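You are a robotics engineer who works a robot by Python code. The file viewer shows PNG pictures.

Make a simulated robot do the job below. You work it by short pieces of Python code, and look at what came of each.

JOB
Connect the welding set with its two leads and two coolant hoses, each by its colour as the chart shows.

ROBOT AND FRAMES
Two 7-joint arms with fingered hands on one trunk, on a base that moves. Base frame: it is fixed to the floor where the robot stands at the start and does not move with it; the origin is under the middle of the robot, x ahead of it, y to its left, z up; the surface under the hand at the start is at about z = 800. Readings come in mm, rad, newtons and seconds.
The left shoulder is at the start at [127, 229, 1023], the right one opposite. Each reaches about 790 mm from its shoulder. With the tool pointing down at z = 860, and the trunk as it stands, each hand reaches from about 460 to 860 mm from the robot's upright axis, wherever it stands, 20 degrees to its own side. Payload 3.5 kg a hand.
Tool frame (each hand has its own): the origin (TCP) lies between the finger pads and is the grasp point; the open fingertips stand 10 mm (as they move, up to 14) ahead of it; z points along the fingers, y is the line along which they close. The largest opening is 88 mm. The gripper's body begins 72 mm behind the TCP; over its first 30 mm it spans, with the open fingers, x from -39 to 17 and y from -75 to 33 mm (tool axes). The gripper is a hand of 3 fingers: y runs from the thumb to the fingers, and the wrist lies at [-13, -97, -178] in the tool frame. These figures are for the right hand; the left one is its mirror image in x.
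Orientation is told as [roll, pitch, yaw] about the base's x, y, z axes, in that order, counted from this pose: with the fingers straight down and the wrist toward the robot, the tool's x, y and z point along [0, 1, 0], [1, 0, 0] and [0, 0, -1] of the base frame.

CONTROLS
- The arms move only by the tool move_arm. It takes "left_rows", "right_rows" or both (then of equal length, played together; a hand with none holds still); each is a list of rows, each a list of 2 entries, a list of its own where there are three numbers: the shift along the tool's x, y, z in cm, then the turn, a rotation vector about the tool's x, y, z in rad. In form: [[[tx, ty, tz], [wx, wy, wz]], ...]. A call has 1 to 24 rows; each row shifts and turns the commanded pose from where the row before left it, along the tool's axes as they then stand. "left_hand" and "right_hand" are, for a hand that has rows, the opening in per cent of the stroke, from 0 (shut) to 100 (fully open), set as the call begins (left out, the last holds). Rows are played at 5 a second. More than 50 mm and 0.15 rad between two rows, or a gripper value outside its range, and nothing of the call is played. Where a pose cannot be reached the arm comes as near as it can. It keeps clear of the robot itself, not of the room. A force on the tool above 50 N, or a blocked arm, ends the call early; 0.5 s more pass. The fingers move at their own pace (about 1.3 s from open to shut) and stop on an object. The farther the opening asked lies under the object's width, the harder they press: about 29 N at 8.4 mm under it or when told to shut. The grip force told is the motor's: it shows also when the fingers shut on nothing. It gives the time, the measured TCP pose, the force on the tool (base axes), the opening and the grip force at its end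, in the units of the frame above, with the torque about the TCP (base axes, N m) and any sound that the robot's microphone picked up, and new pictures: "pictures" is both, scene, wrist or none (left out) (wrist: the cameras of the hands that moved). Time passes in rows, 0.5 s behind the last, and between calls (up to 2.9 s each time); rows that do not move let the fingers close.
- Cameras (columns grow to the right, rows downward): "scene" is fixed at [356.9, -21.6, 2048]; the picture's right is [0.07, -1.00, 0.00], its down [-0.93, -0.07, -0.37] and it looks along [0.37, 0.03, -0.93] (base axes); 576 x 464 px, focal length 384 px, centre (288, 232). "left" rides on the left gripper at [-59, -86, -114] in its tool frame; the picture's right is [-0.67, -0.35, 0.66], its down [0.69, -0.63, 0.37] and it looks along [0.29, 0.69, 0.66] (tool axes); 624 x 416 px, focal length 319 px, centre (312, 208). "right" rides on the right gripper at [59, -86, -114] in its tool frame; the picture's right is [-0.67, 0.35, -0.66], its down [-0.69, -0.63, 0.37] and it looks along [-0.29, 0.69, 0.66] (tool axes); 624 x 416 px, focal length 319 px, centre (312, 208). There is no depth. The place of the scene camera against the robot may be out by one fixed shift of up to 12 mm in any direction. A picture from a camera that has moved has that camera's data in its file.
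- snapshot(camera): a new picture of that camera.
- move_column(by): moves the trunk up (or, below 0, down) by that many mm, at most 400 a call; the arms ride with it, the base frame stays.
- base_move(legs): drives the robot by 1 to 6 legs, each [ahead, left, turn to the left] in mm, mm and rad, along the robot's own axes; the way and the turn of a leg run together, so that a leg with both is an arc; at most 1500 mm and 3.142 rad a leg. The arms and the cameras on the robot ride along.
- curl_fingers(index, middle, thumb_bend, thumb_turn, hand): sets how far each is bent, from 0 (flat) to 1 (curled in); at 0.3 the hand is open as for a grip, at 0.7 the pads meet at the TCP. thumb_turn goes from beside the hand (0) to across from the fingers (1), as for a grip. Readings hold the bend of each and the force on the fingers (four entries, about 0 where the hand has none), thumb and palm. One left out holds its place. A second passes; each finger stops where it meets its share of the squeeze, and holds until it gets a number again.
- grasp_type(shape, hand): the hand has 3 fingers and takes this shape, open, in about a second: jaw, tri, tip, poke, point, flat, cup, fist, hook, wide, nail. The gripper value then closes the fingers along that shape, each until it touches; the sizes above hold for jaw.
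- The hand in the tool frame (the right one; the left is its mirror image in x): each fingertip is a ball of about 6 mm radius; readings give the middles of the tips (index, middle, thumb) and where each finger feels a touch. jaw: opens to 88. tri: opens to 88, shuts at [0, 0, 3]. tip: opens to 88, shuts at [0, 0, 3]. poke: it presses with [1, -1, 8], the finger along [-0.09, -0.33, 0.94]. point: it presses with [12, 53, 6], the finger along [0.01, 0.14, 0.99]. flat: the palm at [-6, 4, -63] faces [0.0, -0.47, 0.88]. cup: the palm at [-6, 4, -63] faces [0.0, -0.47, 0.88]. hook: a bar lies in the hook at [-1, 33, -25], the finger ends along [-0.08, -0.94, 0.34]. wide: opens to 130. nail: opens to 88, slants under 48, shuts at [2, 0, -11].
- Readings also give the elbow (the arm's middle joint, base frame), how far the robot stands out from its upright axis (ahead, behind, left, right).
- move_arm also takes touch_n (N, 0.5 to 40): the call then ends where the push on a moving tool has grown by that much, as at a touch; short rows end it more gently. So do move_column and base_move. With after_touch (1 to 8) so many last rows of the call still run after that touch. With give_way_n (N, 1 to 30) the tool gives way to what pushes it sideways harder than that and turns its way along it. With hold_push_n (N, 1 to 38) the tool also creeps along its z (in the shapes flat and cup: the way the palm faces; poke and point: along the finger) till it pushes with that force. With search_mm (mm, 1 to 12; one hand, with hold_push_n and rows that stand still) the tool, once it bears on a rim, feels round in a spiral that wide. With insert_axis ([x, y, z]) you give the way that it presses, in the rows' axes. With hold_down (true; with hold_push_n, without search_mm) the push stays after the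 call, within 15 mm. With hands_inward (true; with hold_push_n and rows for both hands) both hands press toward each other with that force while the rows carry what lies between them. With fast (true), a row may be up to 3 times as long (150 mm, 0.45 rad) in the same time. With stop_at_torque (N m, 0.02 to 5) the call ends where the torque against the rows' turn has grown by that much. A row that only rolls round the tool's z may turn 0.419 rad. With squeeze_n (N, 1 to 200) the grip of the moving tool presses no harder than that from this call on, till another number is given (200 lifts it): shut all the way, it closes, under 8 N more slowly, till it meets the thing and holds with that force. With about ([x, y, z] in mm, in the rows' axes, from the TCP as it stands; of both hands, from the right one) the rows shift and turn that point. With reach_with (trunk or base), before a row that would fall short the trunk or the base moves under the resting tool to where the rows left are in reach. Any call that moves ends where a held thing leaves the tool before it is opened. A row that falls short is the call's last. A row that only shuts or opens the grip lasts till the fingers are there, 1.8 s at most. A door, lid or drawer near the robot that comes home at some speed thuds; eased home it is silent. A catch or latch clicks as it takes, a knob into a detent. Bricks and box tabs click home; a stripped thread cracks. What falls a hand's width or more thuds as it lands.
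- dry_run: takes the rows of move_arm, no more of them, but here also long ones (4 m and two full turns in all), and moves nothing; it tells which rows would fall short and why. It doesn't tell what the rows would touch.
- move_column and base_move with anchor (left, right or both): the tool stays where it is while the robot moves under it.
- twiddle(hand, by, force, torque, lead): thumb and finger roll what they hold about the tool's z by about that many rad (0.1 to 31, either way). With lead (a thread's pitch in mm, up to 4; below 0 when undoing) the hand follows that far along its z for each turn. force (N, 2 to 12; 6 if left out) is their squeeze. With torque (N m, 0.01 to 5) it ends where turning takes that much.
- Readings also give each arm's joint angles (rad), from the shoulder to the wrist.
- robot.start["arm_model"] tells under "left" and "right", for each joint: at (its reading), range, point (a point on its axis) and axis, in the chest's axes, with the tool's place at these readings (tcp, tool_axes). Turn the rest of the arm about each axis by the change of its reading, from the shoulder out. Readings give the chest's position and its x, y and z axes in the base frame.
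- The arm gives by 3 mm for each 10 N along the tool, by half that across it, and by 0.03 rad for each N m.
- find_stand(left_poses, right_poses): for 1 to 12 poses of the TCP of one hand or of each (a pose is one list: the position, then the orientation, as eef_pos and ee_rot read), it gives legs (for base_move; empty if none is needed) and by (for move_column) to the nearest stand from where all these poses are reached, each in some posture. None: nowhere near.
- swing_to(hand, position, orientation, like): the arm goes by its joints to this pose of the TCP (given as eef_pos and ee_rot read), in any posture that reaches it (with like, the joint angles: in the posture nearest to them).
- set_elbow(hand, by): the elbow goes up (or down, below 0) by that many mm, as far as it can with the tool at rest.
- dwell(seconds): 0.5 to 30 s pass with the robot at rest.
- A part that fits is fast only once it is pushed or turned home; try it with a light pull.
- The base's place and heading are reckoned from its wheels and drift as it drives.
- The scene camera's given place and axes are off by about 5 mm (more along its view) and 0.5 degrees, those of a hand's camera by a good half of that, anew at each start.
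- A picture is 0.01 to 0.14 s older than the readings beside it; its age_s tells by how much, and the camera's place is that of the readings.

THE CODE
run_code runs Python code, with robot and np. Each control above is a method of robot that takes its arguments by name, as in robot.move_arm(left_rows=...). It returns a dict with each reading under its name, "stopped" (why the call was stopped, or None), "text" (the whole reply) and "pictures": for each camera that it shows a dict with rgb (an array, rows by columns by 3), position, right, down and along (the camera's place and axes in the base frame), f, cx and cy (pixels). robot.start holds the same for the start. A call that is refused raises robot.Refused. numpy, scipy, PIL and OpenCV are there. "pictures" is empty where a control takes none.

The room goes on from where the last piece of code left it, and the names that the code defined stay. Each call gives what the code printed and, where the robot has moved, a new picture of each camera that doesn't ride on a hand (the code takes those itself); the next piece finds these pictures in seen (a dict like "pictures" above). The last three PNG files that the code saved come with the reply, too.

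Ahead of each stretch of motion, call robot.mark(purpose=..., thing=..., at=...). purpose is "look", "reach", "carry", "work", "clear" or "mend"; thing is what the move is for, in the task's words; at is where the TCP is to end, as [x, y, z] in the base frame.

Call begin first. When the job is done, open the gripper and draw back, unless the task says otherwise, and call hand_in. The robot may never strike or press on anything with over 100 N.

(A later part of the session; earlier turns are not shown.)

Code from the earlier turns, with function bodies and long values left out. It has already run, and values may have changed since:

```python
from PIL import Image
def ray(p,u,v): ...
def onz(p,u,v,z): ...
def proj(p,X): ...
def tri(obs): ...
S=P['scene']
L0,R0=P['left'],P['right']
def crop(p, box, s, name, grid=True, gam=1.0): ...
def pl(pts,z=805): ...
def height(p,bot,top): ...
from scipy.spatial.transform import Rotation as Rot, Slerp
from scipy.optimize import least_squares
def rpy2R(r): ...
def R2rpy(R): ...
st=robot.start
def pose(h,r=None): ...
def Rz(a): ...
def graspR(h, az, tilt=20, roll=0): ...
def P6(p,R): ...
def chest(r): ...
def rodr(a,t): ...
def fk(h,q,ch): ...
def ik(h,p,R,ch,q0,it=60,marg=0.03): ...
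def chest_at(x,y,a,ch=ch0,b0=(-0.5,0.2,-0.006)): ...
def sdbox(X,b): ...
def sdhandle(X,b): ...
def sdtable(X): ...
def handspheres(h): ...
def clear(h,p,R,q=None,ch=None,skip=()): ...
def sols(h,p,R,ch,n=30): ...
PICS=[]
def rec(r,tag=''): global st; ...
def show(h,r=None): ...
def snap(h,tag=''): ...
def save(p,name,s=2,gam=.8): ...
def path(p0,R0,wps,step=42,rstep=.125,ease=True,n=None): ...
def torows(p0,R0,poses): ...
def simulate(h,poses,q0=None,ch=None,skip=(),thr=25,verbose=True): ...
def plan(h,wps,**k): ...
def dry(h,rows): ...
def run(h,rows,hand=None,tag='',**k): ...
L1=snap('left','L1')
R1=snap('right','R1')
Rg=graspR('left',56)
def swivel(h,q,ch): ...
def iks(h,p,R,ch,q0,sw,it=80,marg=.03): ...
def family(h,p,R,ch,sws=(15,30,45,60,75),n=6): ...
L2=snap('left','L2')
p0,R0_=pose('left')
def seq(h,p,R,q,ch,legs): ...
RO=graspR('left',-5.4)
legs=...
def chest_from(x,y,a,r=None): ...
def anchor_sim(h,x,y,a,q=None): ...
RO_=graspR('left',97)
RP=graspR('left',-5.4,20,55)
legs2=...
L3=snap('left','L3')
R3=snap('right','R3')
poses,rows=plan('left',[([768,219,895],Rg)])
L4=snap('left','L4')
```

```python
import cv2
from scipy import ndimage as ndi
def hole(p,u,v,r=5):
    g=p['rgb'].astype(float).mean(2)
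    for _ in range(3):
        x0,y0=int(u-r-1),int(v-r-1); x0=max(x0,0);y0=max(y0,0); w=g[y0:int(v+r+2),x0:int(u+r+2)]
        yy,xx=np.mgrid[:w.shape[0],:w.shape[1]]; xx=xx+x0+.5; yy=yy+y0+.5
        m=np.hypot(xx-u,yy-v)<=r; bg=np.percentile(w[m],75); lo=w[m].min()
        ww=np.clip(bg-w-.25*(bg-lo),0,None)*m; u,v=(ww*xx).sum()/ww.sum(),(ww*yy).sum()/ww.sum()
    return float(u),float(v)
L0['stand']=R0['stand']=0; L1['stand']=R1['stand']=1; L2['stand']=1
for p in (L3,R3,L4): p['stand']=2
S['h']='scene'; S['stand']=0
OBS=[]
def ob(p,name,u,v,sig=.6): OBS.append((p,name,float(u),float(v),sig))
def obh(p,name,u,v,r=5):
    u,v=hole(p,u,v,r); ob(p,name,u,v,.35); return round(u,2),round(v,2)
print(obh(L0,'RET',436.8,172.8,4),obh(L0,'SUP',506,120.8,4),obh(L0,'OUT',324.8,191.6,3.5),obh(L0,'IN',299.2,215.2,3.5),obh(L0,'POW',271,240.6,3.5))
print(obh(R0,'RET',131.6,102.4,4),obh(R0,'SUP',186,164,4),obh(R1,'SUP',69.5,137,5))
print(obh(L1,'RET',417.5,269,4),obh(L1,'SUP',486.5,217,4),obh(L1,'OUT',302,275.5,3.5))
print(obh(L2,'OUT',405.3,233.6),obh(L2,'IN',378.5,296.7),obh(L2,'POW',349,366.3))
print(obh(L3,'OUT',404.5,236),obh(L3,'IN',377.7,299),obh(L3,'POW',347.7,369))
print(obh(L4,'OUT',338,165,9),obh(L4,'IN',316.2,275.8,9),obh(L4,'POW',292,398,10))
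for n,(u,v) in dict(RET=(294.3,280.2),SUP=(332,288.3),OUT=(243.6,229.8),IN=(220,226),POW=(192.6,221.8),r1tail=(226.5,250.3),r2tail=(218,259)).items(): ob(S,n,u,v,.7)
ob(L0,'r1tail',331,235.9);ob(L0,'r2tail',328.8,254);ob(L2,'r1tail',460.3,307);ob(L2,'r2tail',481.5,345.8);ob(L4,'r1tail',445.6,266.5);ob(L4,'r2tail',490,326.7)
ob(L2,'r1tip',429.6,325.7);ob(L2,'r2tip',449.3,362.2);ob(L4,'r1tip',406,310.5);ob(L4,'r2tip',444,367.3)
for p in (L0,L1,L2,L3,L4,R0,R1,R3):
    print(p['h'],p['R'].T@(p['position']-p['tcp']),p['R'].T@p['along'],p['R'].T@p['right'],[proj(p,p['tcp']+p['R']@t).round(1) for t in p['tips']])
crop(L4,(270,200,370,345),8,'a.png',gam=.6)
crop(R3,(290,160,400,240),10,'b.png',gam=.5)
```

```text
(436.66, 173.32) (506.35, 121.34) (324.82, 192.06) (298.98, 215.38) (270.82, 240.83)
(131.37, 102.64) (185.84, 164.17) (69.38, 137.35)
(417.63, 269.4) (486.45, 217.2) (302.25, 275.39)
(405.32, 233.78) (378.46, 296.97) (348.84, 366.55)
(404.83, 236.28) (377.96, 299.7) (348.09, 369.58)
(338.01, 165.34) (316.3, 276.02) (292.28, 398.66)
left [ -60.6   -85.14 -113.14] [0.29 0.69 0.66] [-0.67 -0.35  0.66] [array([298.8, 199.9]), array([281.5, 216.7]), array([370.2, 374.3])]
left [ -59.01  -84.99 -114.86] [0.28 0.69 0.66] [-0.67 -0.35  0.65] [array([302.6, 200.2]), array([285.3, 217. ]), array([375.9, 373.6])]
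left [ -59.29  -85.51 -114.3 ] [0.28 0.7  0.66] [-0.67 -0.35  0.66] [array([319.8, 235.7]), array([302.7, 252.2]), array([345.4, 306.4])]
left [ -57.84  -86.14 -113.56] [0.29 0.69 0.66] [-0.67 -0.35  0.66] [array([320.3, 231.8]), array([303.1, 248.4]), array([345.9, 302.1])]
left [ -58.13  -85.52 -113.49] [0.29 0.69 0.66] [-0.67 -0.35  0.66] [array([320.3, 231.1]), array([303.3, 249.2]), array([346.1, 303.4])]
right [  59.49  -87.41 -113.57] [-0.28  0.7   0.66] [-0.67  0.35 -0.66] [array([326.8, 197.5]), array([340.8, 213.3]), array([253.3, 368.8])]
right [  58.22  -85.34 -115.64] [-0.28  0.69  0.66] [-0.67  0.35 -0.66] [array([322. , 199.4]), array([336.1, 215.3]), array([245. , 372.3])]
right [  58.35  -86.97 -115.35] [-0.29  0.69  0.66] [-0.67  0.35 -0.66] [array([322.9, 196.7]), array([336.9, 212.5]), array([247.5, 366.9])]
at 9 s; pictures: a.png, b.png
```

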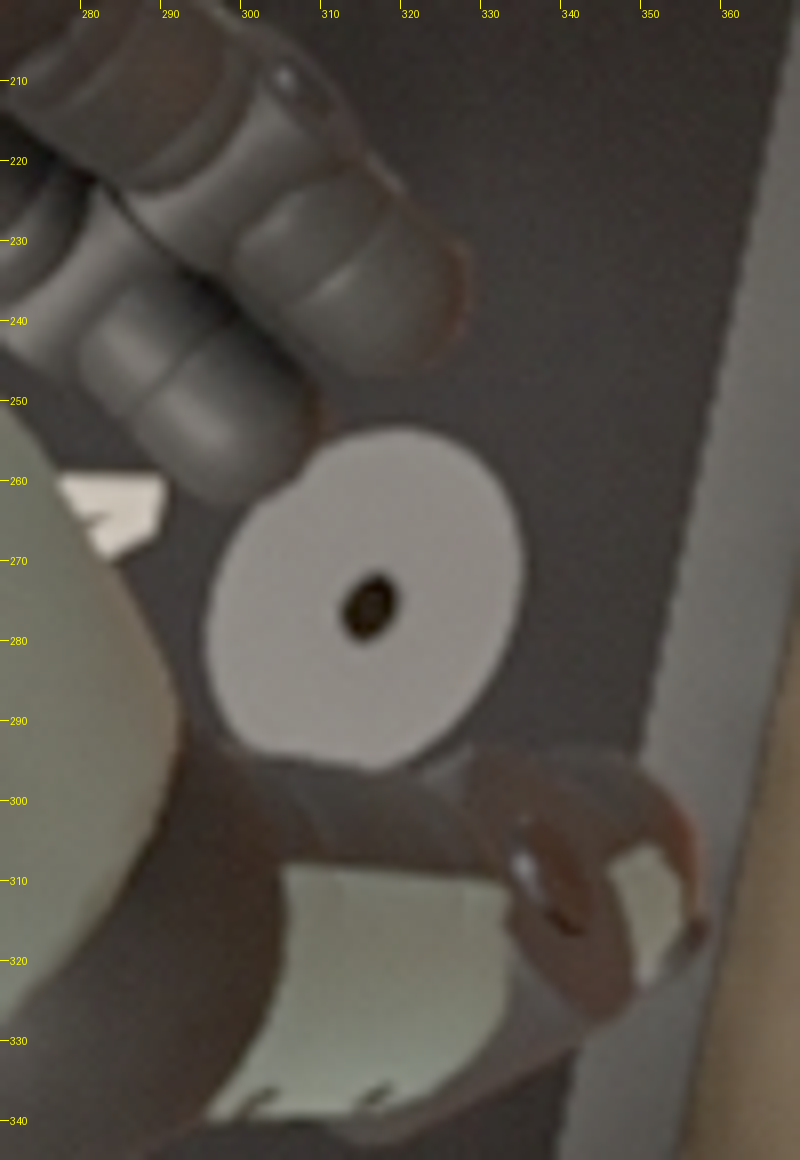

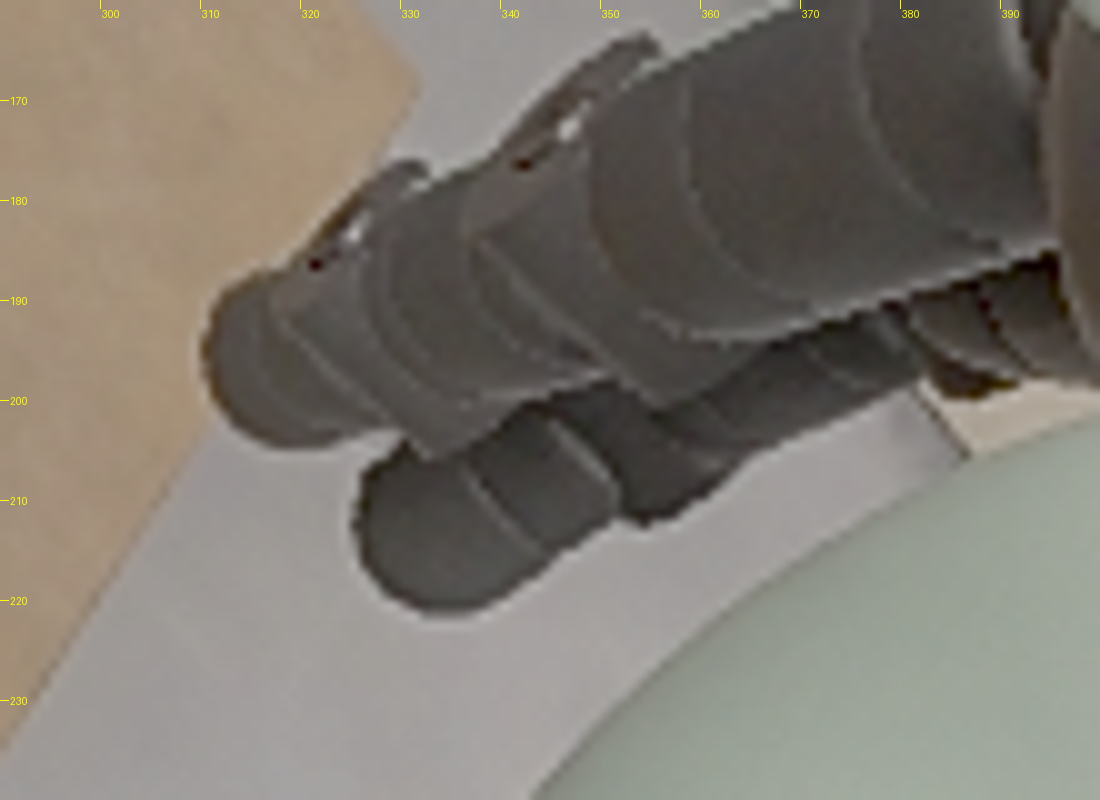

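```python
MT={'left':np.array([-59.,-86,-114]),'right':np.array([59.,-86,-114])}
def camR(p): return Rot.from_matrix(np.array([p['right'],p['down'],p['along']]).T).as_matrix()
MR={h:Rot.from_matrix(np.array([p['R'].T@camR(p) for p in ps])).mean().as_matrix() for h,ps in dict(left=(L0,L1,L2,L3,L4),right=(R0,R1,R3)).items()}
def toolpose(p):
    # tool pose: mean of the reading and of what the camera's place gives
    Rc=camR(p)@MR[p['h']].T; tc=p['position']-Rc@MT[p['h']]
    return tc,Rc
TIPOBS=[('left',np.array([-4.7,20.5,4.1]),316.5,235),('left',np.array([9,20.6,4.3]),298.5,251.3),('right',np.array([5,49.2,2]),319.7,195.7),('right',np.array([-9,49.9,2.8]),334.5,212.3)]
CAL={'left':np.zeros(6),'right':np.zeros(6),'scene':np.zeros(6)}; STAND={0:np.zeros(3)}; PT={}
def mount(h,c=None):
    c=CAL[h] if c is None else c; return MT[h]+c[:3],MR[h]@Rot.from_rotvec(c[3:]/1000).as_matrix()
def standT(s,b):
    # odometry frame of a stand -> world
    Rr=Rot.from_rotvec([0,0,s[2]/1000]).as_matrix(); c=np.array([b[0],b[1],0]); return Rr,c-Rr@c+[s[0],s[1],0]
def campose(p,cal=None,s=None,e=None,world=True):
    h=p['h']; c=CAL[h] if cal is None else cal
    if h=='scene': return p['position']+c[:3],camR(p)@Rot.from_rotvec(c[3:]/1000).as_matrix()
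    t,R=toolpose(p); e=p.get('e',np.zeros(6)) if e is None else e
    t=t+e[:3]; R=Rot.from_rotvec(e[3:]/1000).as_matrix()@R
    mt,mR=mount(h,c); o=t+R@mt; Rc=R@mR
    if world:
        Rr,tt=standT(STAND.get(p['stand'],np.zeros(3)) if s is None else s,p['base']); o=Rr@o+tt; Rc=Rr@Rc
    return o,Rc
def cam(p,world=False):
    o,R=campose(p,world=world); return dict(p,position=o,right=R[:,0],down=R[:,1],along=R[:,2])
def toolcam(h):
    mt,mR=mount(h); return dict(position=mt,right=mR[:,0],down=mR[:,1],along=mR[:,2],f=319.,cx=312.,cy=208.)
PRI=[]
def BA(verbose=True):
    names=sorted({o[1] for o in OBS}); pics=[]
    for o in OBS:
        if not any(o[0] is p for p in pics): pics.append(o[0])
    stands=sorted({p['stand'] for p in pics}-{0})
    for n in names:
        if n not in PT:
            ob_=[(cam(o[0],True),o[2],o[3]) for o in OBS if o[1]==n]
            PT[n]=tri(ob_)[0] if len(ob_)>1 else onz(*ob_[0],805)
    x0=np.r_[CAL['left'],CAL['right'],CAL['scene'],np.ravel([STAND.get(s,np.zeros(3)) for s in stands]),np.ravel([p.get('e',np.zeros(6)) for p in pics]),np.ravel([PT[n] for n in names])]
    pi=np.array([[i for i,p in enumerate(pics) if p is o[0]][0] for o in OBS]); ni=np.array([names.index(o[1]) for o in OBS])
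    uv=np.array([[o[2],o[3]] for o in OBS]); sg=np.array([o[4] for o in OBS]); F=np.array([o[0]['f'] for o in OBS]); C=np.array([[o[0]['cx'],o[0]['cy']] for o in OBS])
    def un(x):
        cal=dict(left=x[:6],right=x[6:12],scene=x[12:18]); k=18; sd={0:np.zeros(3)}
        for s in stands: sd[s]=x[k:k+3]; k+=3
        es=x[k:k+6*len(pics)].reshape(-1,6); k+=6*len(pics); return cal,sd,es,x[k:].reshape(-1,3)
    cache={}
    def f(x,raw=False):
        cal,sd,es,X=un(x); cp=[]
        for i,p in enumerate(pics):
            key=(cal[p['h']].tobytes(),sd[p['stand']].tobytes(),es[i].tobytes())
            if cache.get(i,(None,))[0]!=key: cache[i]=(key,campose(p,cal[p['h']],sd[p['stand']],es[i]))
            cp.append(cache[i][1])
        O=np.array([c[0] for c in cp])[pi]; RR=np.array([c[1] for c in cp])[pi]
        q=np.einsum('nji,nj->ni',RR,X[ni]-O); d=C+F[:,None]*q[:,:2]/q[:,2:]-uv
        if raw: return d
        r=[(d/sg[:,None]).ravel()]
        for h in('left','right'): r.append(cal[h]/[2,2,2,4,4,4])
        r.append(cal['scene']/[8,8,10,9,9,9]); prev=np.zeros(3)
        for s in stands: r.append((sd[s]-prev)/SSIG.get(s,[3,3,5])); prev=sd[s]
        r.append((es/[.6,.6,.6,1.5,1.5,1.5]).ravel())
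        ms={h:mount(h,cal[h]) for h in('left','right')}
        for h,t,u,v in TIPOBS:
            mt,mR=ms[h]; q=mR.T@(t-mt); r.append((np.array([312,208])+319*q[:2]/q[2]-[u,v])/1.2)
        D=dict(zip(names,X))
        for g in PRI: r.append(np.atleast_1d(g(D)))
        return np.concatenate(r)
    r=least_squares(f,x0,loss='soft_l1',f_scale=2,max_nfev=25); cal,sd,es,X=un(r.x)
    CAL.update({k:v.copy() for k,v in cal.items()}); STAND.update({k:v.copy() for k,v in sd.items()}); PT.update(dict(zip(names,X.copy())))
    for p,e in zip(pics,es): p['e']=e.copy()
    d=f(r.x,True)
    if verbose:
        print('cost',round(r.cost,1),'rms',np.sqrt((d**2).mean()).round(2),'CAL',CAL,'STAND',STAND)
        print('big',[(o[0].get('tag'),o[1],e.round(1)) for o,e in zip(OBS,d) if np.abs(e).max()>2.5*o[4]])
SSIG={}
def toodo(X,stand=None):
    s=STAND.get(CUR if stand is None else stand,np.zeros(3)); Rr,tt=standT(s,st['robot x, y, heading']); return Rr.T@(np.array(X)-tt)
CUR=2
PRI+=[lambda D:(D['OUT'][2]-D['IN'][2])/.3,lambda D:(D['POW'][2]-D['IN'][2])/.3,lambda D:(D['RET'][2]-D['SUP'][2])/.3]
BA()
for n in PT: print(n,PT[n],toodo(PT[n]))
print([(p.get('tag'),p['e']) for p in (L0,L1,L2,L3,L4)])
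print(toolpose(L4)[0],L4['tcp'])
```

```text
cost 6.6 rms 0.15 CAL {'left': array([-1.59, -0.77,  0.82,  2.67, -1.14,  0.2 ]), 'right': array([-2.1 ,  0.47, -0.92, -3.02,  2.15, -0.95]), 'scene': array([  1.95,   2.12, -15.52,  -1.35,   0.55,  -0.7 ])} STAND {0: array([0., 0., 0.]), 1: array([-0.81,  0.78, -1.43]), 2: array([-1.28,  0.21, -2.09])}
big []
IN [832.91 240.97 853.33] [833.3  242.26 853.33]
OUT [825.66 161.4  853.34] [826.21 162.68 853.34]
POW [841.58 335.59 853.31] [841.76 336.9  853.31]
RET [665.59 -16.42 856.11] [666.51 -15.48 856.11]
SUP [ 650.16 -134.87  856.1 ] [ 651.33 -133.96  856.1 ]
r1tail [764.81 216.56 806.63] [765.25 217.71 806.63]
r1tip [791.74 253.69 803.63] [792.09 254.9  803.63]
r2tail [731.2  239.51 811.4 ] [731.58 240.59 811.4 ]
r2tip [757.08 275.15 804.9 ] [757.39 276.29 804.9 ]
[(None, array([ 0.06,  0.15,  0.19,  0.35, -0.55,  0.57])), ('L1', array([ 0.1 , -0.21,  0.02, -0.36, -0.3 , -0.6 ])), ('L2', array([-0.11,  0.18, -0.17,  0.15,  0.3 , -0.03])), ('L3', array([-0.04,  0.05,  0.  , -0.04,  0.06,  0.21])), ('L4', array([ 0.02, -0.08,  0.06,  0.2 , -0.02, -0.19]))]
[770.06 221.31 894.59] [769.1 220.6 894.7]
at 9 s; pictures: none, as the robot has not moved
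```

```python
from PIL import ImageDraw
def score(p,col):
    a=p['rgb'].astype(float); R_,G,B=a[...,0],a[...,1],a[...,2]; s=R_+G+B+20
    return {'red':(R_-G)/s/0.24,'blue':((B-R_)/s+.12)/0.19,'orange':(R_-B)/s/.33,'gold':(G-B)/s/.15,'black':2-(R_/np.median(R_))/.68}[col]
def contour(p,col,box,thr=1.,up=4):
    sc=score(p,col)[box[1]:box[3],box[0]:box[2]].astype(np.float32); sc=cv2.resize(sc,None,fx=up,fy=up,interpolation=cv2.INTER_LINEAR)
    cs,_=cv2.findContours((sc>thr).astype(np.uint8),cv2.RETR_EXTERNAL,cv2.CHAIN_APPROX_NONE); cs=[c[:,0,:] for c in cs if len(c)>40]
    c=np.vstack(cs).astype(float); m=(c[:,0]>0)&(c[:,1]>0)&(c[:,0]<sc.shape[1]-1)&(c[:,1]<sc.shape[0]-1)
    return ((c[m]+.5)/up+box[:2])[::3]
def dirv(az,el): az,el=np.radians([az,el]); return np.array([np.cos(el)*np.cos(az),np.cos(el)*np.sin(az),np.sin(el)])
def sdplug(X,F,d,sh):
    # F: centre of the body's front face, d: toward the pin; sh=(r,Lcyl,L,rt)
    r,Lc,L,rt=sh[:4]; q=X-F; s=-(q@d); rho=np.linalg.norm(q+s[...,None]*d,axis=-1)
    k=(r-rt)/(L-Lc); rr=np.maximum(rho-r,(rho-r+k*(s-Lc))/np.hypot(1,k)); ax=np.maximum(-s,s-L); b=.8
    return np.hypot(np.maximum(rr+b,0),np.maximum(ax+b,0))+np.minimum(np.maximum(rr,ax)+b,0)-b
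def rayres(c,uv,F,d,sh,ret_s=False):
    D=c['along']+np.outer((uv[:,0]-c['cx'])/c['f'],c['right'])+np.outer((uv[:,1]-c['cy'])/c['f'],c['down']); D/=np.linalg.norm(D,axis=1)[:,None]
    M=F-d*sh[2]/2; t0=D@(M-c['position']); lo=t0-35; hi=t0+35
    for _ in range(22):
        a=lo+(hi-lo)*.382; b=lo+(hi-lo)*.618
        fa=sdplug(c['position']+D*a[:,None],F,d,sh); fb=sdplug(c['position']+D*b[:,None],F,d,sh); m=fa<fb; hi=np.where(m,b,hi); lo=np.where(m,lo,a)
    X=c['position']+D*((lo+hi)/2)[:,None]; res=sdplug(X,F,d,sh)*c['f']/t0
    if ret_s: return res,-(X-F)@d,np.linalg.norm(np.cross(X-F,d),axis=1)
    return res
def drawplug(c,F,d,sh,box,s,name,pts=None,gam=.7,extra=()):
    crop(c,box,s,name,gam=gam); im=Image.open(name); dr=ImageDraw.Draw(im)
    a=np.cross(d,[0.1,0.2,1]); a/=np.linalg.norm(a); b=np.cross(d,a); T=lambda X:tuple((proj(c,X)-box[:2])*s)
    ring=lambda sx,r:[F-d*sx+r*(a*np.cos(t)+b*np.sin(t)) for t in np.linspace(0,2*np.pi,40)]
    for rings in ([(0,sh[0]),(sh[1],sh[0]),(sh[2],sh[3])],[(0,sh[4]),(-sh[5]+1.5,sh[4]),(-sh[5],sh[4]*.5)]):
        Q=np.array([T(X) for r_ in rings for X in ring(*r_)],np.float32); H=cv2.convexHull(Q)[:,0]; dr.line([tuple(h) for h in H]+[tuple(H[0])],fill='cyan')
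    dr.line([T(X) for X in ring(sh[2],sh[3])],fill='cyan')
    if pts is not None:
        for u in (pts-box[:2])*s: dr.ellipse([u[0]-1,u[1]-1,u[0]+1,u[1]+1],fill='lime')
    for X in extra:
        u=T(X); dr.ellipse([u[0]-4,u[1]-4,u[0]+4,u[1]+4],outline='magenta')
    im.save(name)
def fitplug(views,F,az,el,sh,free_shape=False,z=None,elsig=None,tips=(),gate=4):
    x=np.r_[F,az,el,sh[:4]] if free_shape else np.r_[F,az,el]
    for gate_ in (gate*2.5,gate,gate*.5):
        s_=x[5:9] if free_shape else sh; sel=[]
        for c,uv in views:
            res,s,rho=rayres(c,uv,x[:3],dirv(x[3],x[4]),s_,True); sel.append(uv[(np.abs(res)<gate_)&(s<s_[2]-2.5)&(rho>s_[0]*.62)])
        def f(x):
            s_=x[5:9] if free_shape else sh; d=dirv(x[3],x[4])
            r=[rayres(c,u,x[:3],d,s_)/.5/np.sqrt(max(len(u),10)/15) for (c,_),u in zip(views,sel)]
            for c,u,v in tips: r.append((proj(c,x[:3]+d*(sh[5]-sh[4]))-[u,v])/.7)
            if z is not None: r.append([(x[2]-d[2]*sh[1]/2-z[0])/z[1]])
            if elsig: r.append([x[4]/elsig])
            if free_shape: r.append((x[5:9]-sh[:4])/[3,3,1.5,1])
            return np.concatenate(r)
        r=least_squares(f,x,loss='soft_l1',diff_step=None,x_scale=1.,jac='3-point'); x=r.x
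    return x,sel,r.cost
HOSE=np.array([8,24,33,5.5,3,16.])
c4,c2,c3=cam(L4,True),cam(L2,True),cam(L3,True)
v1=[(c4,contour(L4,'red',(395,255,460,320))),(c2,contour(L2,'red',(425,295,470,333))),(c3,contour(L3,'red',(425,298,470,335)))]
v2=[(c4,contour(L4,'red',(432,310,510,380))),(c2,contour(L2,'red',(442,335,492,372))),(c3,contour(L3,'red',(442,338,492,375)))]
x1,s1,co=fitplug(v1,[784,243,806],54,0,HOSE,True,elsig=5); print(x1,co)
x2,s2,co=fitplug(v2,[750,265,806],54,0,HOSE,True,elsig=5); print(x2,co)
drawplug(c4,x1[:3],dirv(*x1[3:5]),np.r_[x1[5:9],3,16],(390,250,470,325),12,'a.png',s1[0])
drawplug(c4,x2[:3],dirv(*x2[3:5]),np.r_[x2[5:9],3,16],(425,305,515,385),12,'b.png',s2[0])
```

```text
[783.56 243.7  805.6   55.13  -2.81   7.63  24.82  33.09   5.7 ] 3.4647303752163854
[750.97 266.82 805.73  54.55  -8.18   7.61  25.02  33.13   5.76] 4.131538988640208
at 9 s; pictures: a.png, b.png
```

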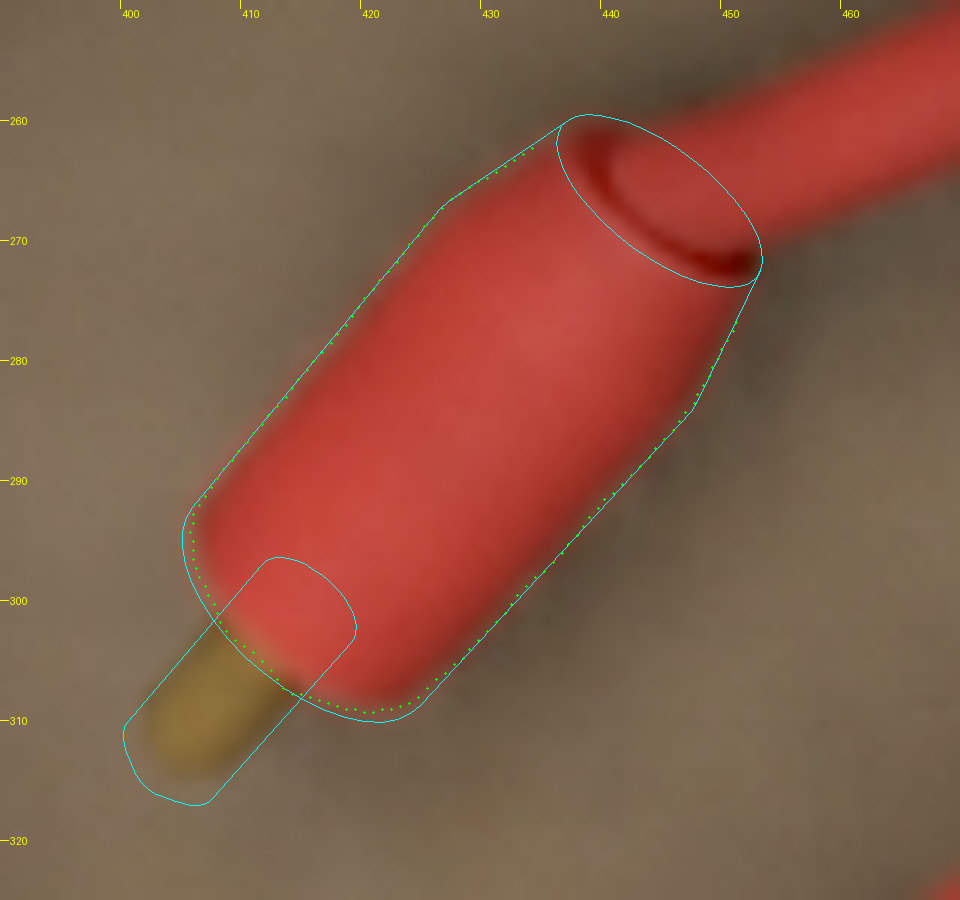

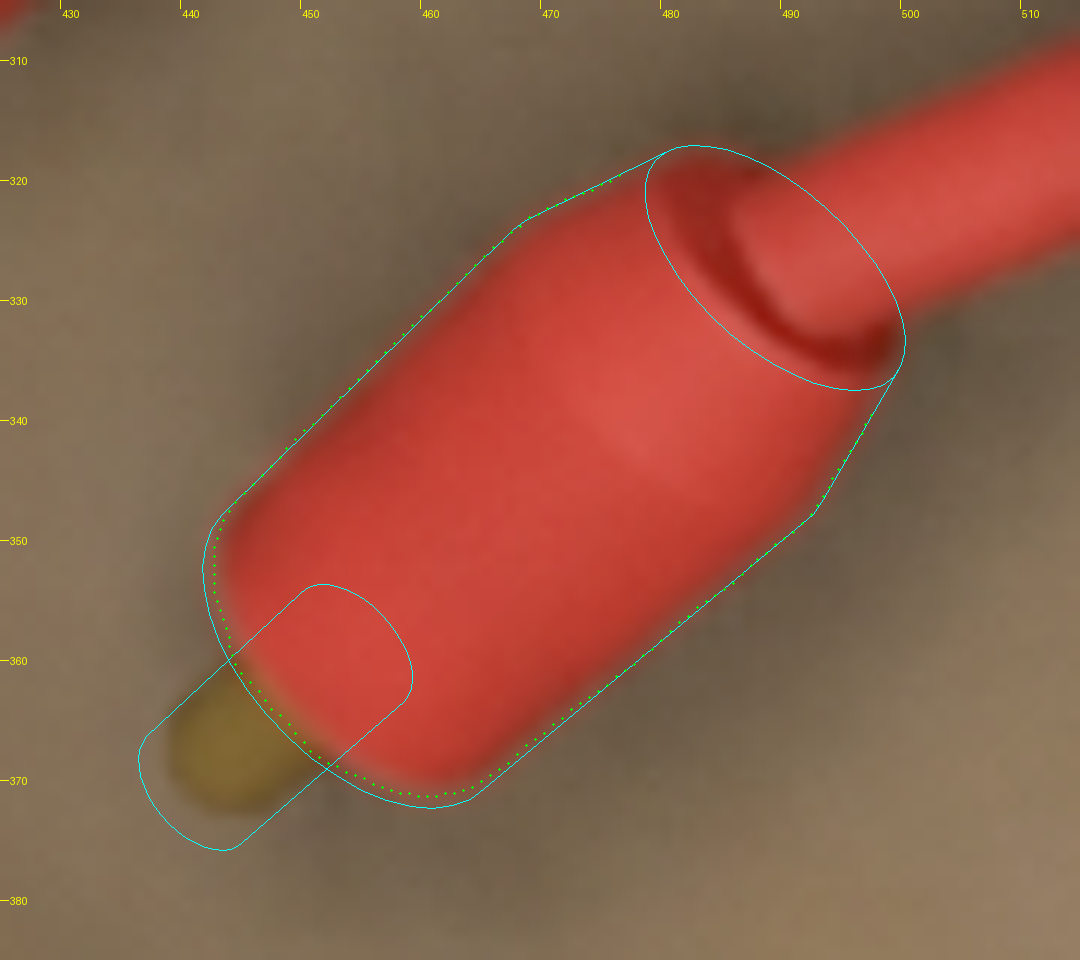

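```python
HOSE=np.array([7.6,24.8,33.1,5.7,2.6,14.5])
def pose(h,r=None):
    p=robot.snapshot(camera=h)['pictures'][h]; p['h']=h
    return toolpose(p)
def snap(h,tag=''):
    r=robot.snapshot(camera=h); p=r['pictures'][h]; p['h']=h; p['tag']=tag
    if h!='scene':
        p['tcp'],p['R']=toolpose(p); p['tips']=np.array(st[h+'_fingertips']); p['base']=st['robot x, y, heading']; p['stand']=CUR
    else: p['stand']=0
    PICS.append(p); return p
def go(h,wps,hand=None,sim=True,step=42,rstep=.125,n=None,ease=True,**k):
    poses,rows=plan(h,wps,step=step,rstep=rstep,n=n,ease=ease)
    if sim: simulate(h,poses)
    r=run(h,rows,hand,**k); p,R=pose(h)
    print('  at',p,'err',p-np.array(wps[-1][0]),np.degrees(Rot.from_matrix(R@wps[-1][1].T).as_rotvec())); return r
print(toolpose(L3)[0],L3['tcp'])
F1=toodo(x1[:3]); d1=dirv(x1[3]+np.degrees(-STAND[2][2]/1000),x1[4]); G=F1-d1*19; print(F1,G)
Rg=graspR('left',55.2,17.5); Gt=G-Rg[:,2]*3.7; print(Gt)
go('left',[([Gt[0],Gt[1],830],Rg)],hand=28,step=28)
L5=snap('left','L5'); c5=cam(L5)
drawplug(c5,F1,d1,HOSE,(260,170,480,400),5,'a.png',extra=[L5['tcp']])
```

```text
[ 714.48  172.08 1048.32] [ 714.1  170.9 1048.5]
[783.94 244.89 805.6 ] [773.12 229.3  806.53]
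[772.49 228.38 810.06]
sim n 4 err 0.0 dq 0.06 q [ 1.35  1.69 -1.13  1.58  1.87 -0.81 -0.13] elbow [ 392.  311. 1047.] {}
t 10.6 stopped None | pos [772.7, 226.0, 830.6] rot [0.305, -0.001, -0.604] F [-0.7, 0.4, 0.0] T [-0.02, 0.01, -0.04] gap 24.3 grip 0.1
  tips [[-4.9, 17.9, 2.6], [8.5, 17.4, 4.1], [0.9, -19.0, 1.8]] ff [0.1, 0.1, 0.0, 0.1, 0.1, 0.1] q [1.339, 1.707, -1.114, 1.602, 1.866, -0.815, -0.112] elbow [387.6, 309.7, 1049.8] chest [188.1, -190.2, 1002.3]
  extra {"left joints allow a turn about the tool's z of": [4.014, -1.92]}
  at [771.84 226.12 830.42] err [-0.64 -2.26  0.42] [-0.06 -0.06  0.11]
at 11 s; pictures: scene, a.png
```

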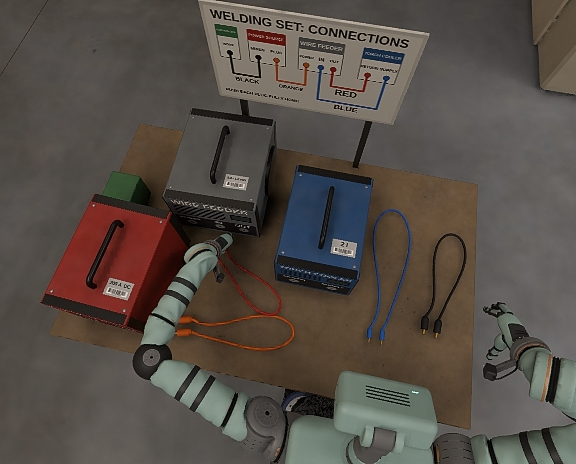

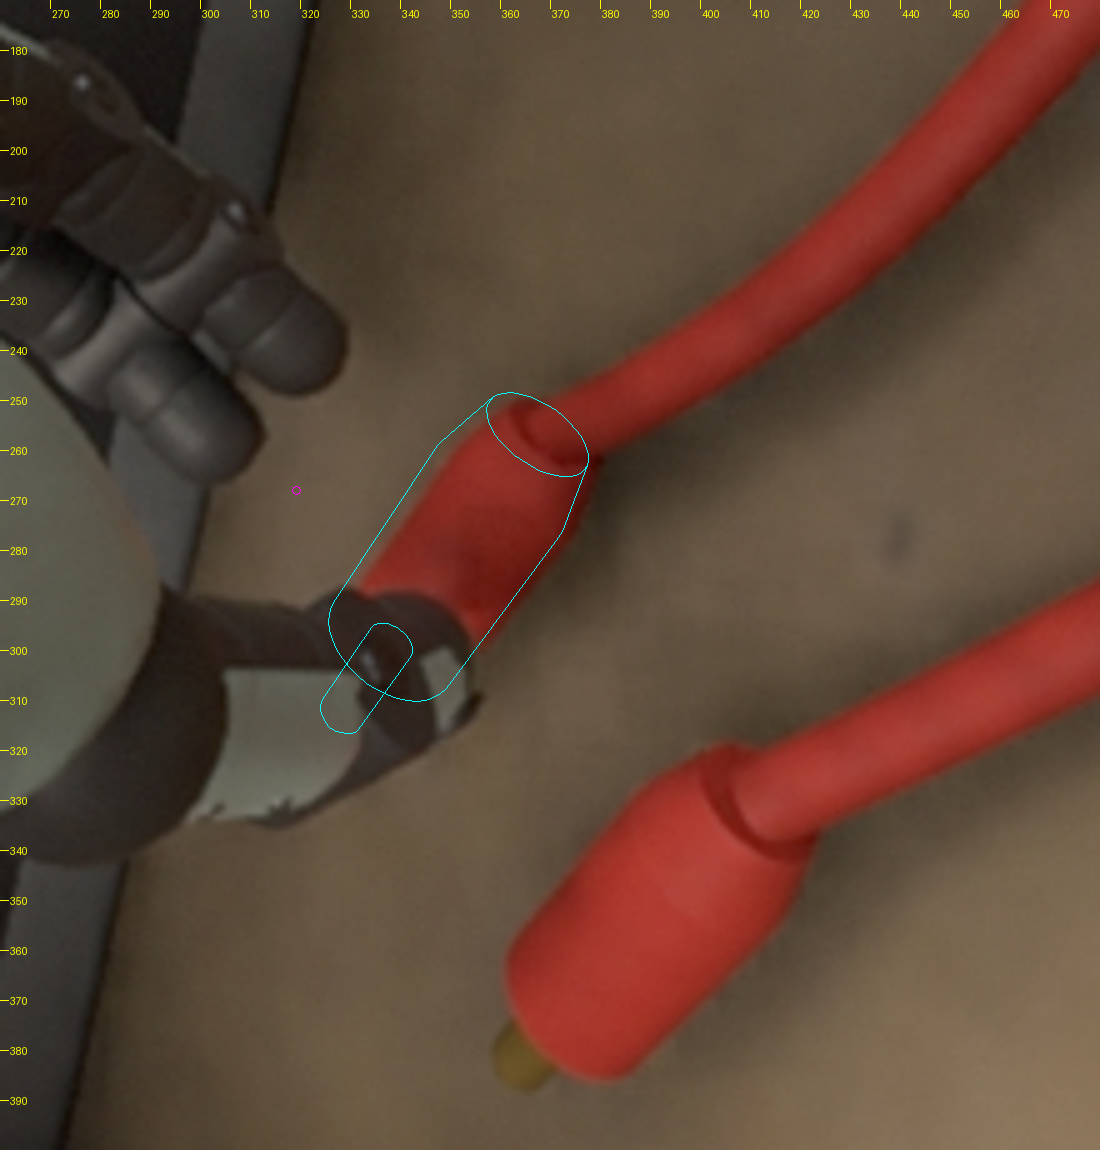

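```python
c5=cam(L5); pr={n:proj(c5,toodo(PT[n])) for n in('OUT','IN','POW')}; print(pr)
print(obh(L5,'OUT',*pr['OUT'],10))
ob(L5,'r1tail',369.5,257.5);ob(L5,'r2tail',413,330.5);ob(L5,'r2tip',364.7,381.5)
BA()
c5,c4,c3=cam(L5),cam(L4),cam(L3)
v1=[(c5,contour(L5,'red',(325,245,390,286))),(c4,contour(L4,'red',(395,255,460,320))),(c3,contour(L3,'red',(425,298,470,335)))]
x1,s1,co=fitplug(v1,F1,55,-3,HOSE,elsig=5); print(x1,co)
G=x1[:3]-dirv(*x1[3:5])*19; Gt=G-Rg[:,2]*3.7; print(Gt)
go('left',[([Gt[0],Gt[1],Gt[2]+4],Rg),([Gt[0],Gt[1],Gt[2]-2],Rg)],step=6,touch_n=2.0,sim=False)
L6=snap('left','L6'); c6=cam(L6)
drawplug(c6,x1[:3],dirv(*x1[3:5]),HOSE,(260,170,480,400),5,'a.png',extra=[L6['tcp']])
```

```text
{'OUT': array([253.72, 136.64]), 'IN': array([226.83, 268.44]), 'POW': array([196.64, 416.27])}
(255.61, 136.26)
cost 9.2 rms 0.18 CAL {'left': array([-1.47, -0.7 ,  0.7 ,  2.58, -0.12, -0.31]), 'right': array([-2.07,  0.51, -0.89, -3.31,  2.33, -1.24]), 'scene': array([  1.86,   2.  , -15.05,  -1.43,   0.62,  -0.39])} STAND {0: array([0., 0., 0.]), 1: array([-0.72,  0.95, -1.75]), 2: array([-1.05,  0.32, -2.34])}
big []
[784.14 245.2  804.73  56.09  -0.53] 2.77333176367696
[772.91 228.51 808.43]
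t 12.3 stopped stopped in row 6 (left hand): the force on the tool changed by as much as was asked; the commanded pose now lies on the row's line, as far along as the tool got | pos [772.2, 228.4, 811.3] rot [0.305, 0.001, -0.604] F [-1.1, -0.2, -0.1] T [0.0, 0.01, 0.04] gap 24.8 grip 0.0
  tips [[-4.9, 17.9, 2.6], [8.5, 17.4, 4.1], [0.9, -19.0, 1.8]] ff [0.6, 0.1, 0.1, 0.1, 0.0, 0.0] q [1.302, 1.695, -1.122, 1.595, 1.838, -0.763, -0.127] elbow [388.3, 311.6, 1041.0] chest [188.0, -190.3, 1002.3]
  extra {'left_touch': [[-7.7, 19.3, 9.9], None, None], "left joints allow a turn about the tool's z of": [4.014, -1.92], 'stopped in row 6 (left hand)': "the force on the tool changed by as much as was asked; the commanded pose now lies on the row's line, as far along as the tool got"}
  at [773.15 229.47 811.4 ] err [0.24 0.95 4.97] [ 0.04 -0.08  0.15]
at 12 s; pictures: scene, a.png
```

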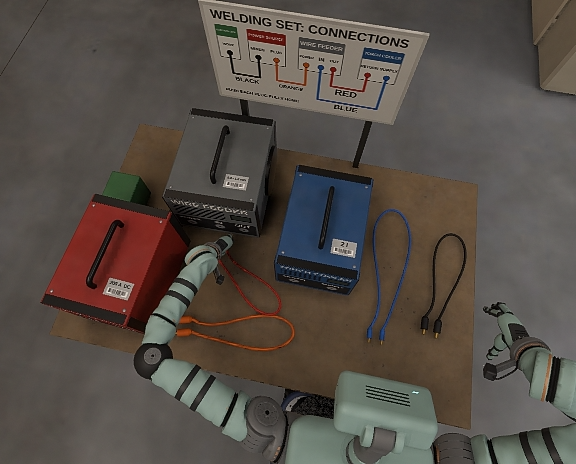

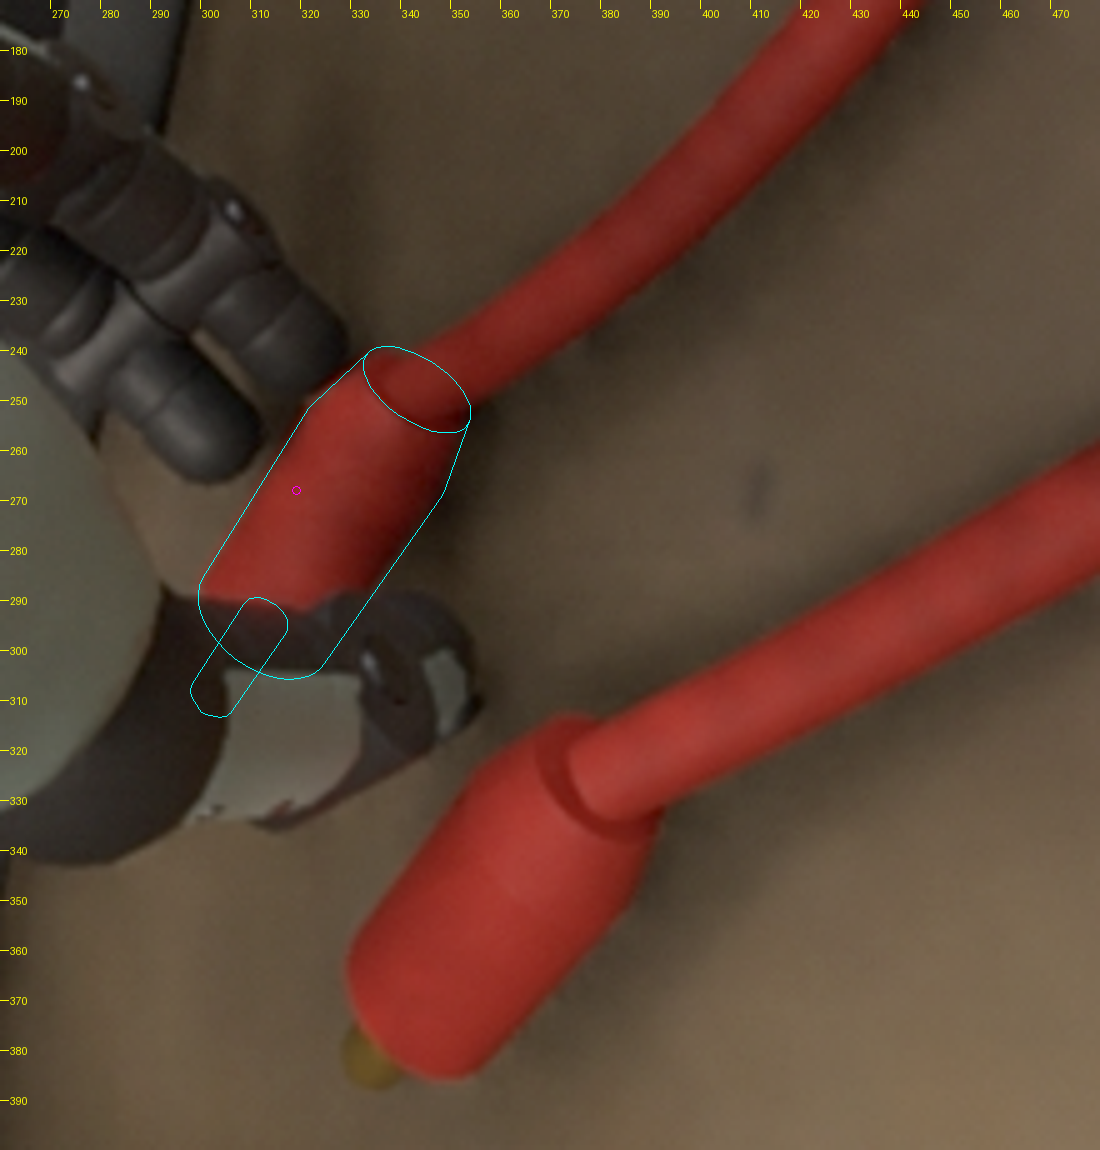

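```python
robot.mark(purpose='carry',thing='red coolant hose plug to the cooler RETURN socket',at=[646,-13,859])
Z=[[0,0,0],[0,0,0]]
run('left',[Z,Z,Z],hand=0)
L7=snap('left','L7')
def inhand(p,col,sh,x0=None,box=(285,225,365,292),name='a.png',mask=None,gate=3,prior=True):
    h=p['h']; tc=dict(toolcam(h),rgb=p['rgb']); sg=1 if h=='left' else -1
    Rg0=graspR(h,0,20)   # tool axes in a frame with the plug along x
    tcr=dict(tc,position=Rg0@tc['position'],right=Rg0@tc['right'],down=Rg0@tc['down'],along=Rg0@tc['along'])
    uv=contour(p,col,box)
    if mask is not None: uv=uv[mask(uv)]
    return tcr,uv,Rg0
tcr,uv,Rg0=inhand(L7,'red',HOSE)
p,R=pose('left'); Fh=Rg0@R.T@(x1[:3]+[0,0,2]-p); dh=Rg0@R.T@dirv(*x1[3:5]); print(Fh,dh)
drawplug(tcr,Fh,dh,HOSE,(260,200,400,340),8,'a.png',uv)
```

```text
t 13.8 stopped None | pos [770.5, 229.5, 813.9] rot [0.309, 0.0, -0.604] F [2.0, 1.6, 3.8] T [0.06, -0.07, 0.02] gap 8.1 grip 29.6
  tips [[-4.5, 8.2, 3.4], [5.4, 7.8, 2.2], [-1.1, -11.0, 2.7]] ff [15.4, 15.1, 0.0, 0.0, 26.8, 0.0] q [1.302, 1.695, -1.122, 1.595, 1.838, -0.764, -0.127] elbow [387.5, 311.7, 1048.8] chest [187.6, -190.3, 1002.4]
  extra {'left_mean force': [0.73, -0.1, 1.67], 'left_touch': [[-3.9, 6.8, 3.4], [4.9, 5.9, 5.0], [0.4, -7.6, 2.3]], 'right_mean force': [-0.05, 0.03, 0.24], "left joints allow a turn about the tool's z of": [4.014, -1.92]}
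[19.77 -0.44 -6.63] [1.   0.01 0.03]
at 14 s; pictures: scene, a.png
```

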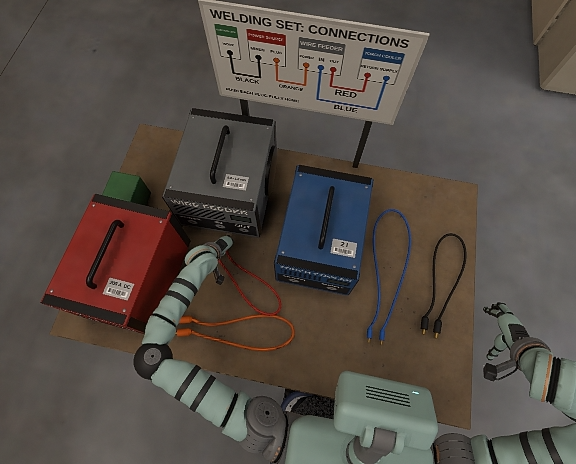

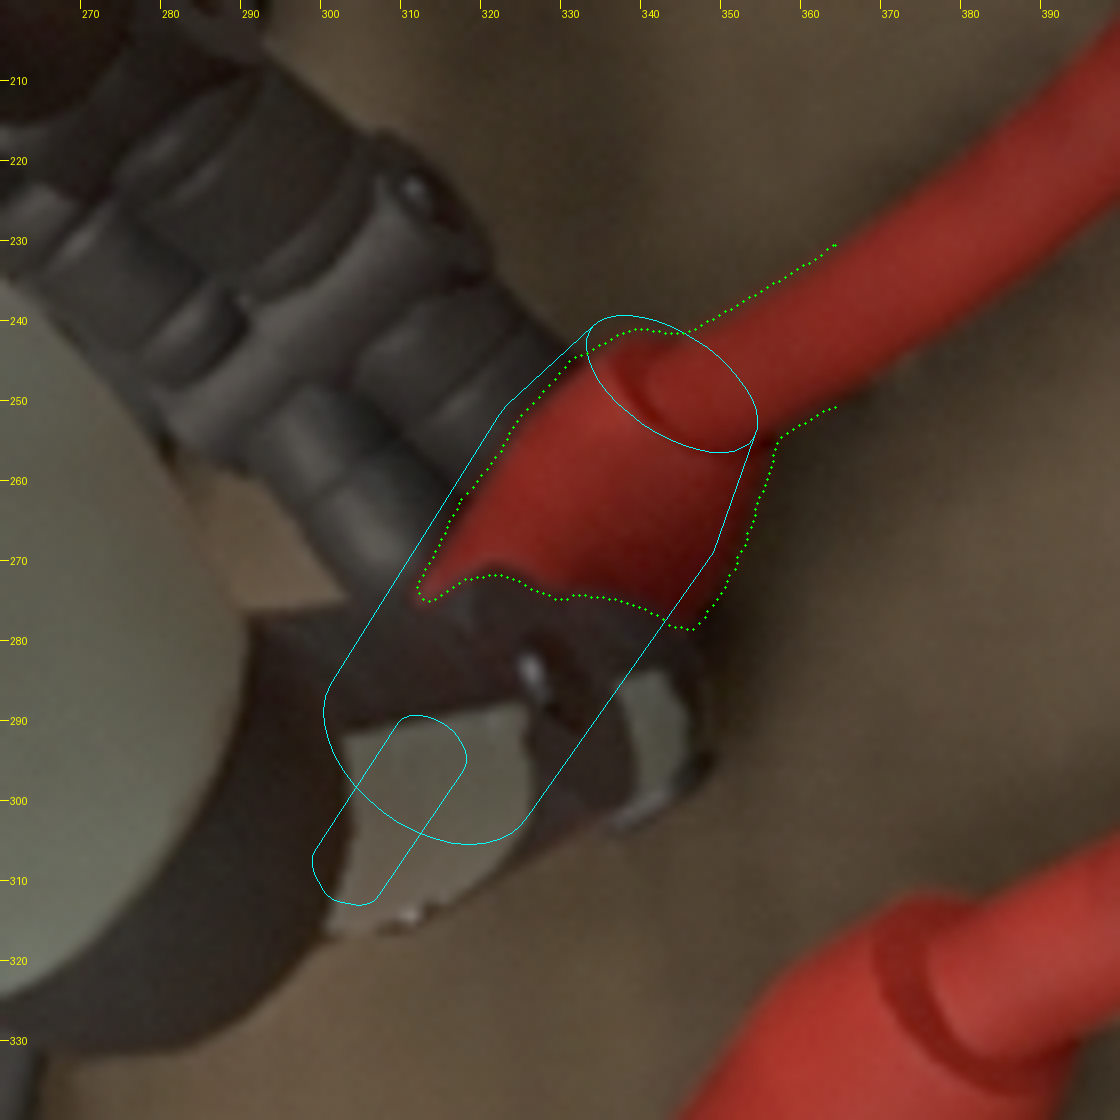

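```python
print(L6['tcp'],L7['tcp'],fk('left',st['left_joint angles'],chest(st))[0])
RET=toodo(PT['RET']); azC=-7.3; fC=dirv(azC,0); lC=dirv(azC+90,0); UP=np.array([0,0,1.])
RR=graspR('left',azC,20)
view=RET-fC*80+lC*22+UP*28
wps=[([765,222,868],Rg),([640,135,895],graspR('left',25,19)),(view,RR)]
poses,rows=plan('left',wps); simulate('left',poses)
g=toolcam('left'); print(proj(g,RR.T@(RET-view)),proj(g,RR.T@(toodo(PT['SUP'])-view)))
go('left',wps)
L8=snap('left','L8'); save(L8,'a.png')
tcr,uv,Rg0=inhand(L8,'red',HOSE); drawplug(tcr,Fh,dh,HOSE,(260,200,400,340),8,'b.png',uv)
```

```text
[773.15 229.47 811.4 ] [772.71 229.4  814.14] [768.22 230.09 816.74]
sim n 12 err 0.0 dq 0.15 q [ 1.46  1.87 -1.04  2.26  2.45 -0.93 -0.87] elbow [ 348.  318. 1085.] {}
[293.34 322.53] [254.96 212.75]
sim n 12 err 0.0 dq 0.15 q [ 1.46  1.87 -1.04  2.26  2.45 -0.93 -0.87] elbow [ 348.  318. 1085.] {}
t 16.5 stopped None | pos [586.6, 15.6, 882.8] rot [0.346, -0.002, -1.697] F [0.0, 0.8, 0.1] T [-0.03, -0.02, 0.03] gap 6.2 grip 28.5
  tips [[-4.2, 9.5, 2.8], [13.3, 6.3, 2.6], [-1.1, -9.8, 1.1]] ff [16.8, 9.0, 0.1, 0.0, 24.4, 0.1] q [1.415, 1.892, -0.991, 2.279, 2.457, -0.92, -0.876] elbow [342.5, 318.0, 1088.0] chest [188.0, -190.4, 1002.3]
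  extra {'left_touch': [[-3.5, 7.6, 2.8], [10.7, 4.1, 7.3], [-1.3, -6.9, 3.3]], "left joints allow a turn about the tool's z of": [3.316, -0.524]}
  at [588.41  15.55 883.53] err [-1.13 -0.72 -0.61] [-0.08  0.19 -0.08]
at 16 s; pictures: scene, a.png, b.png
```

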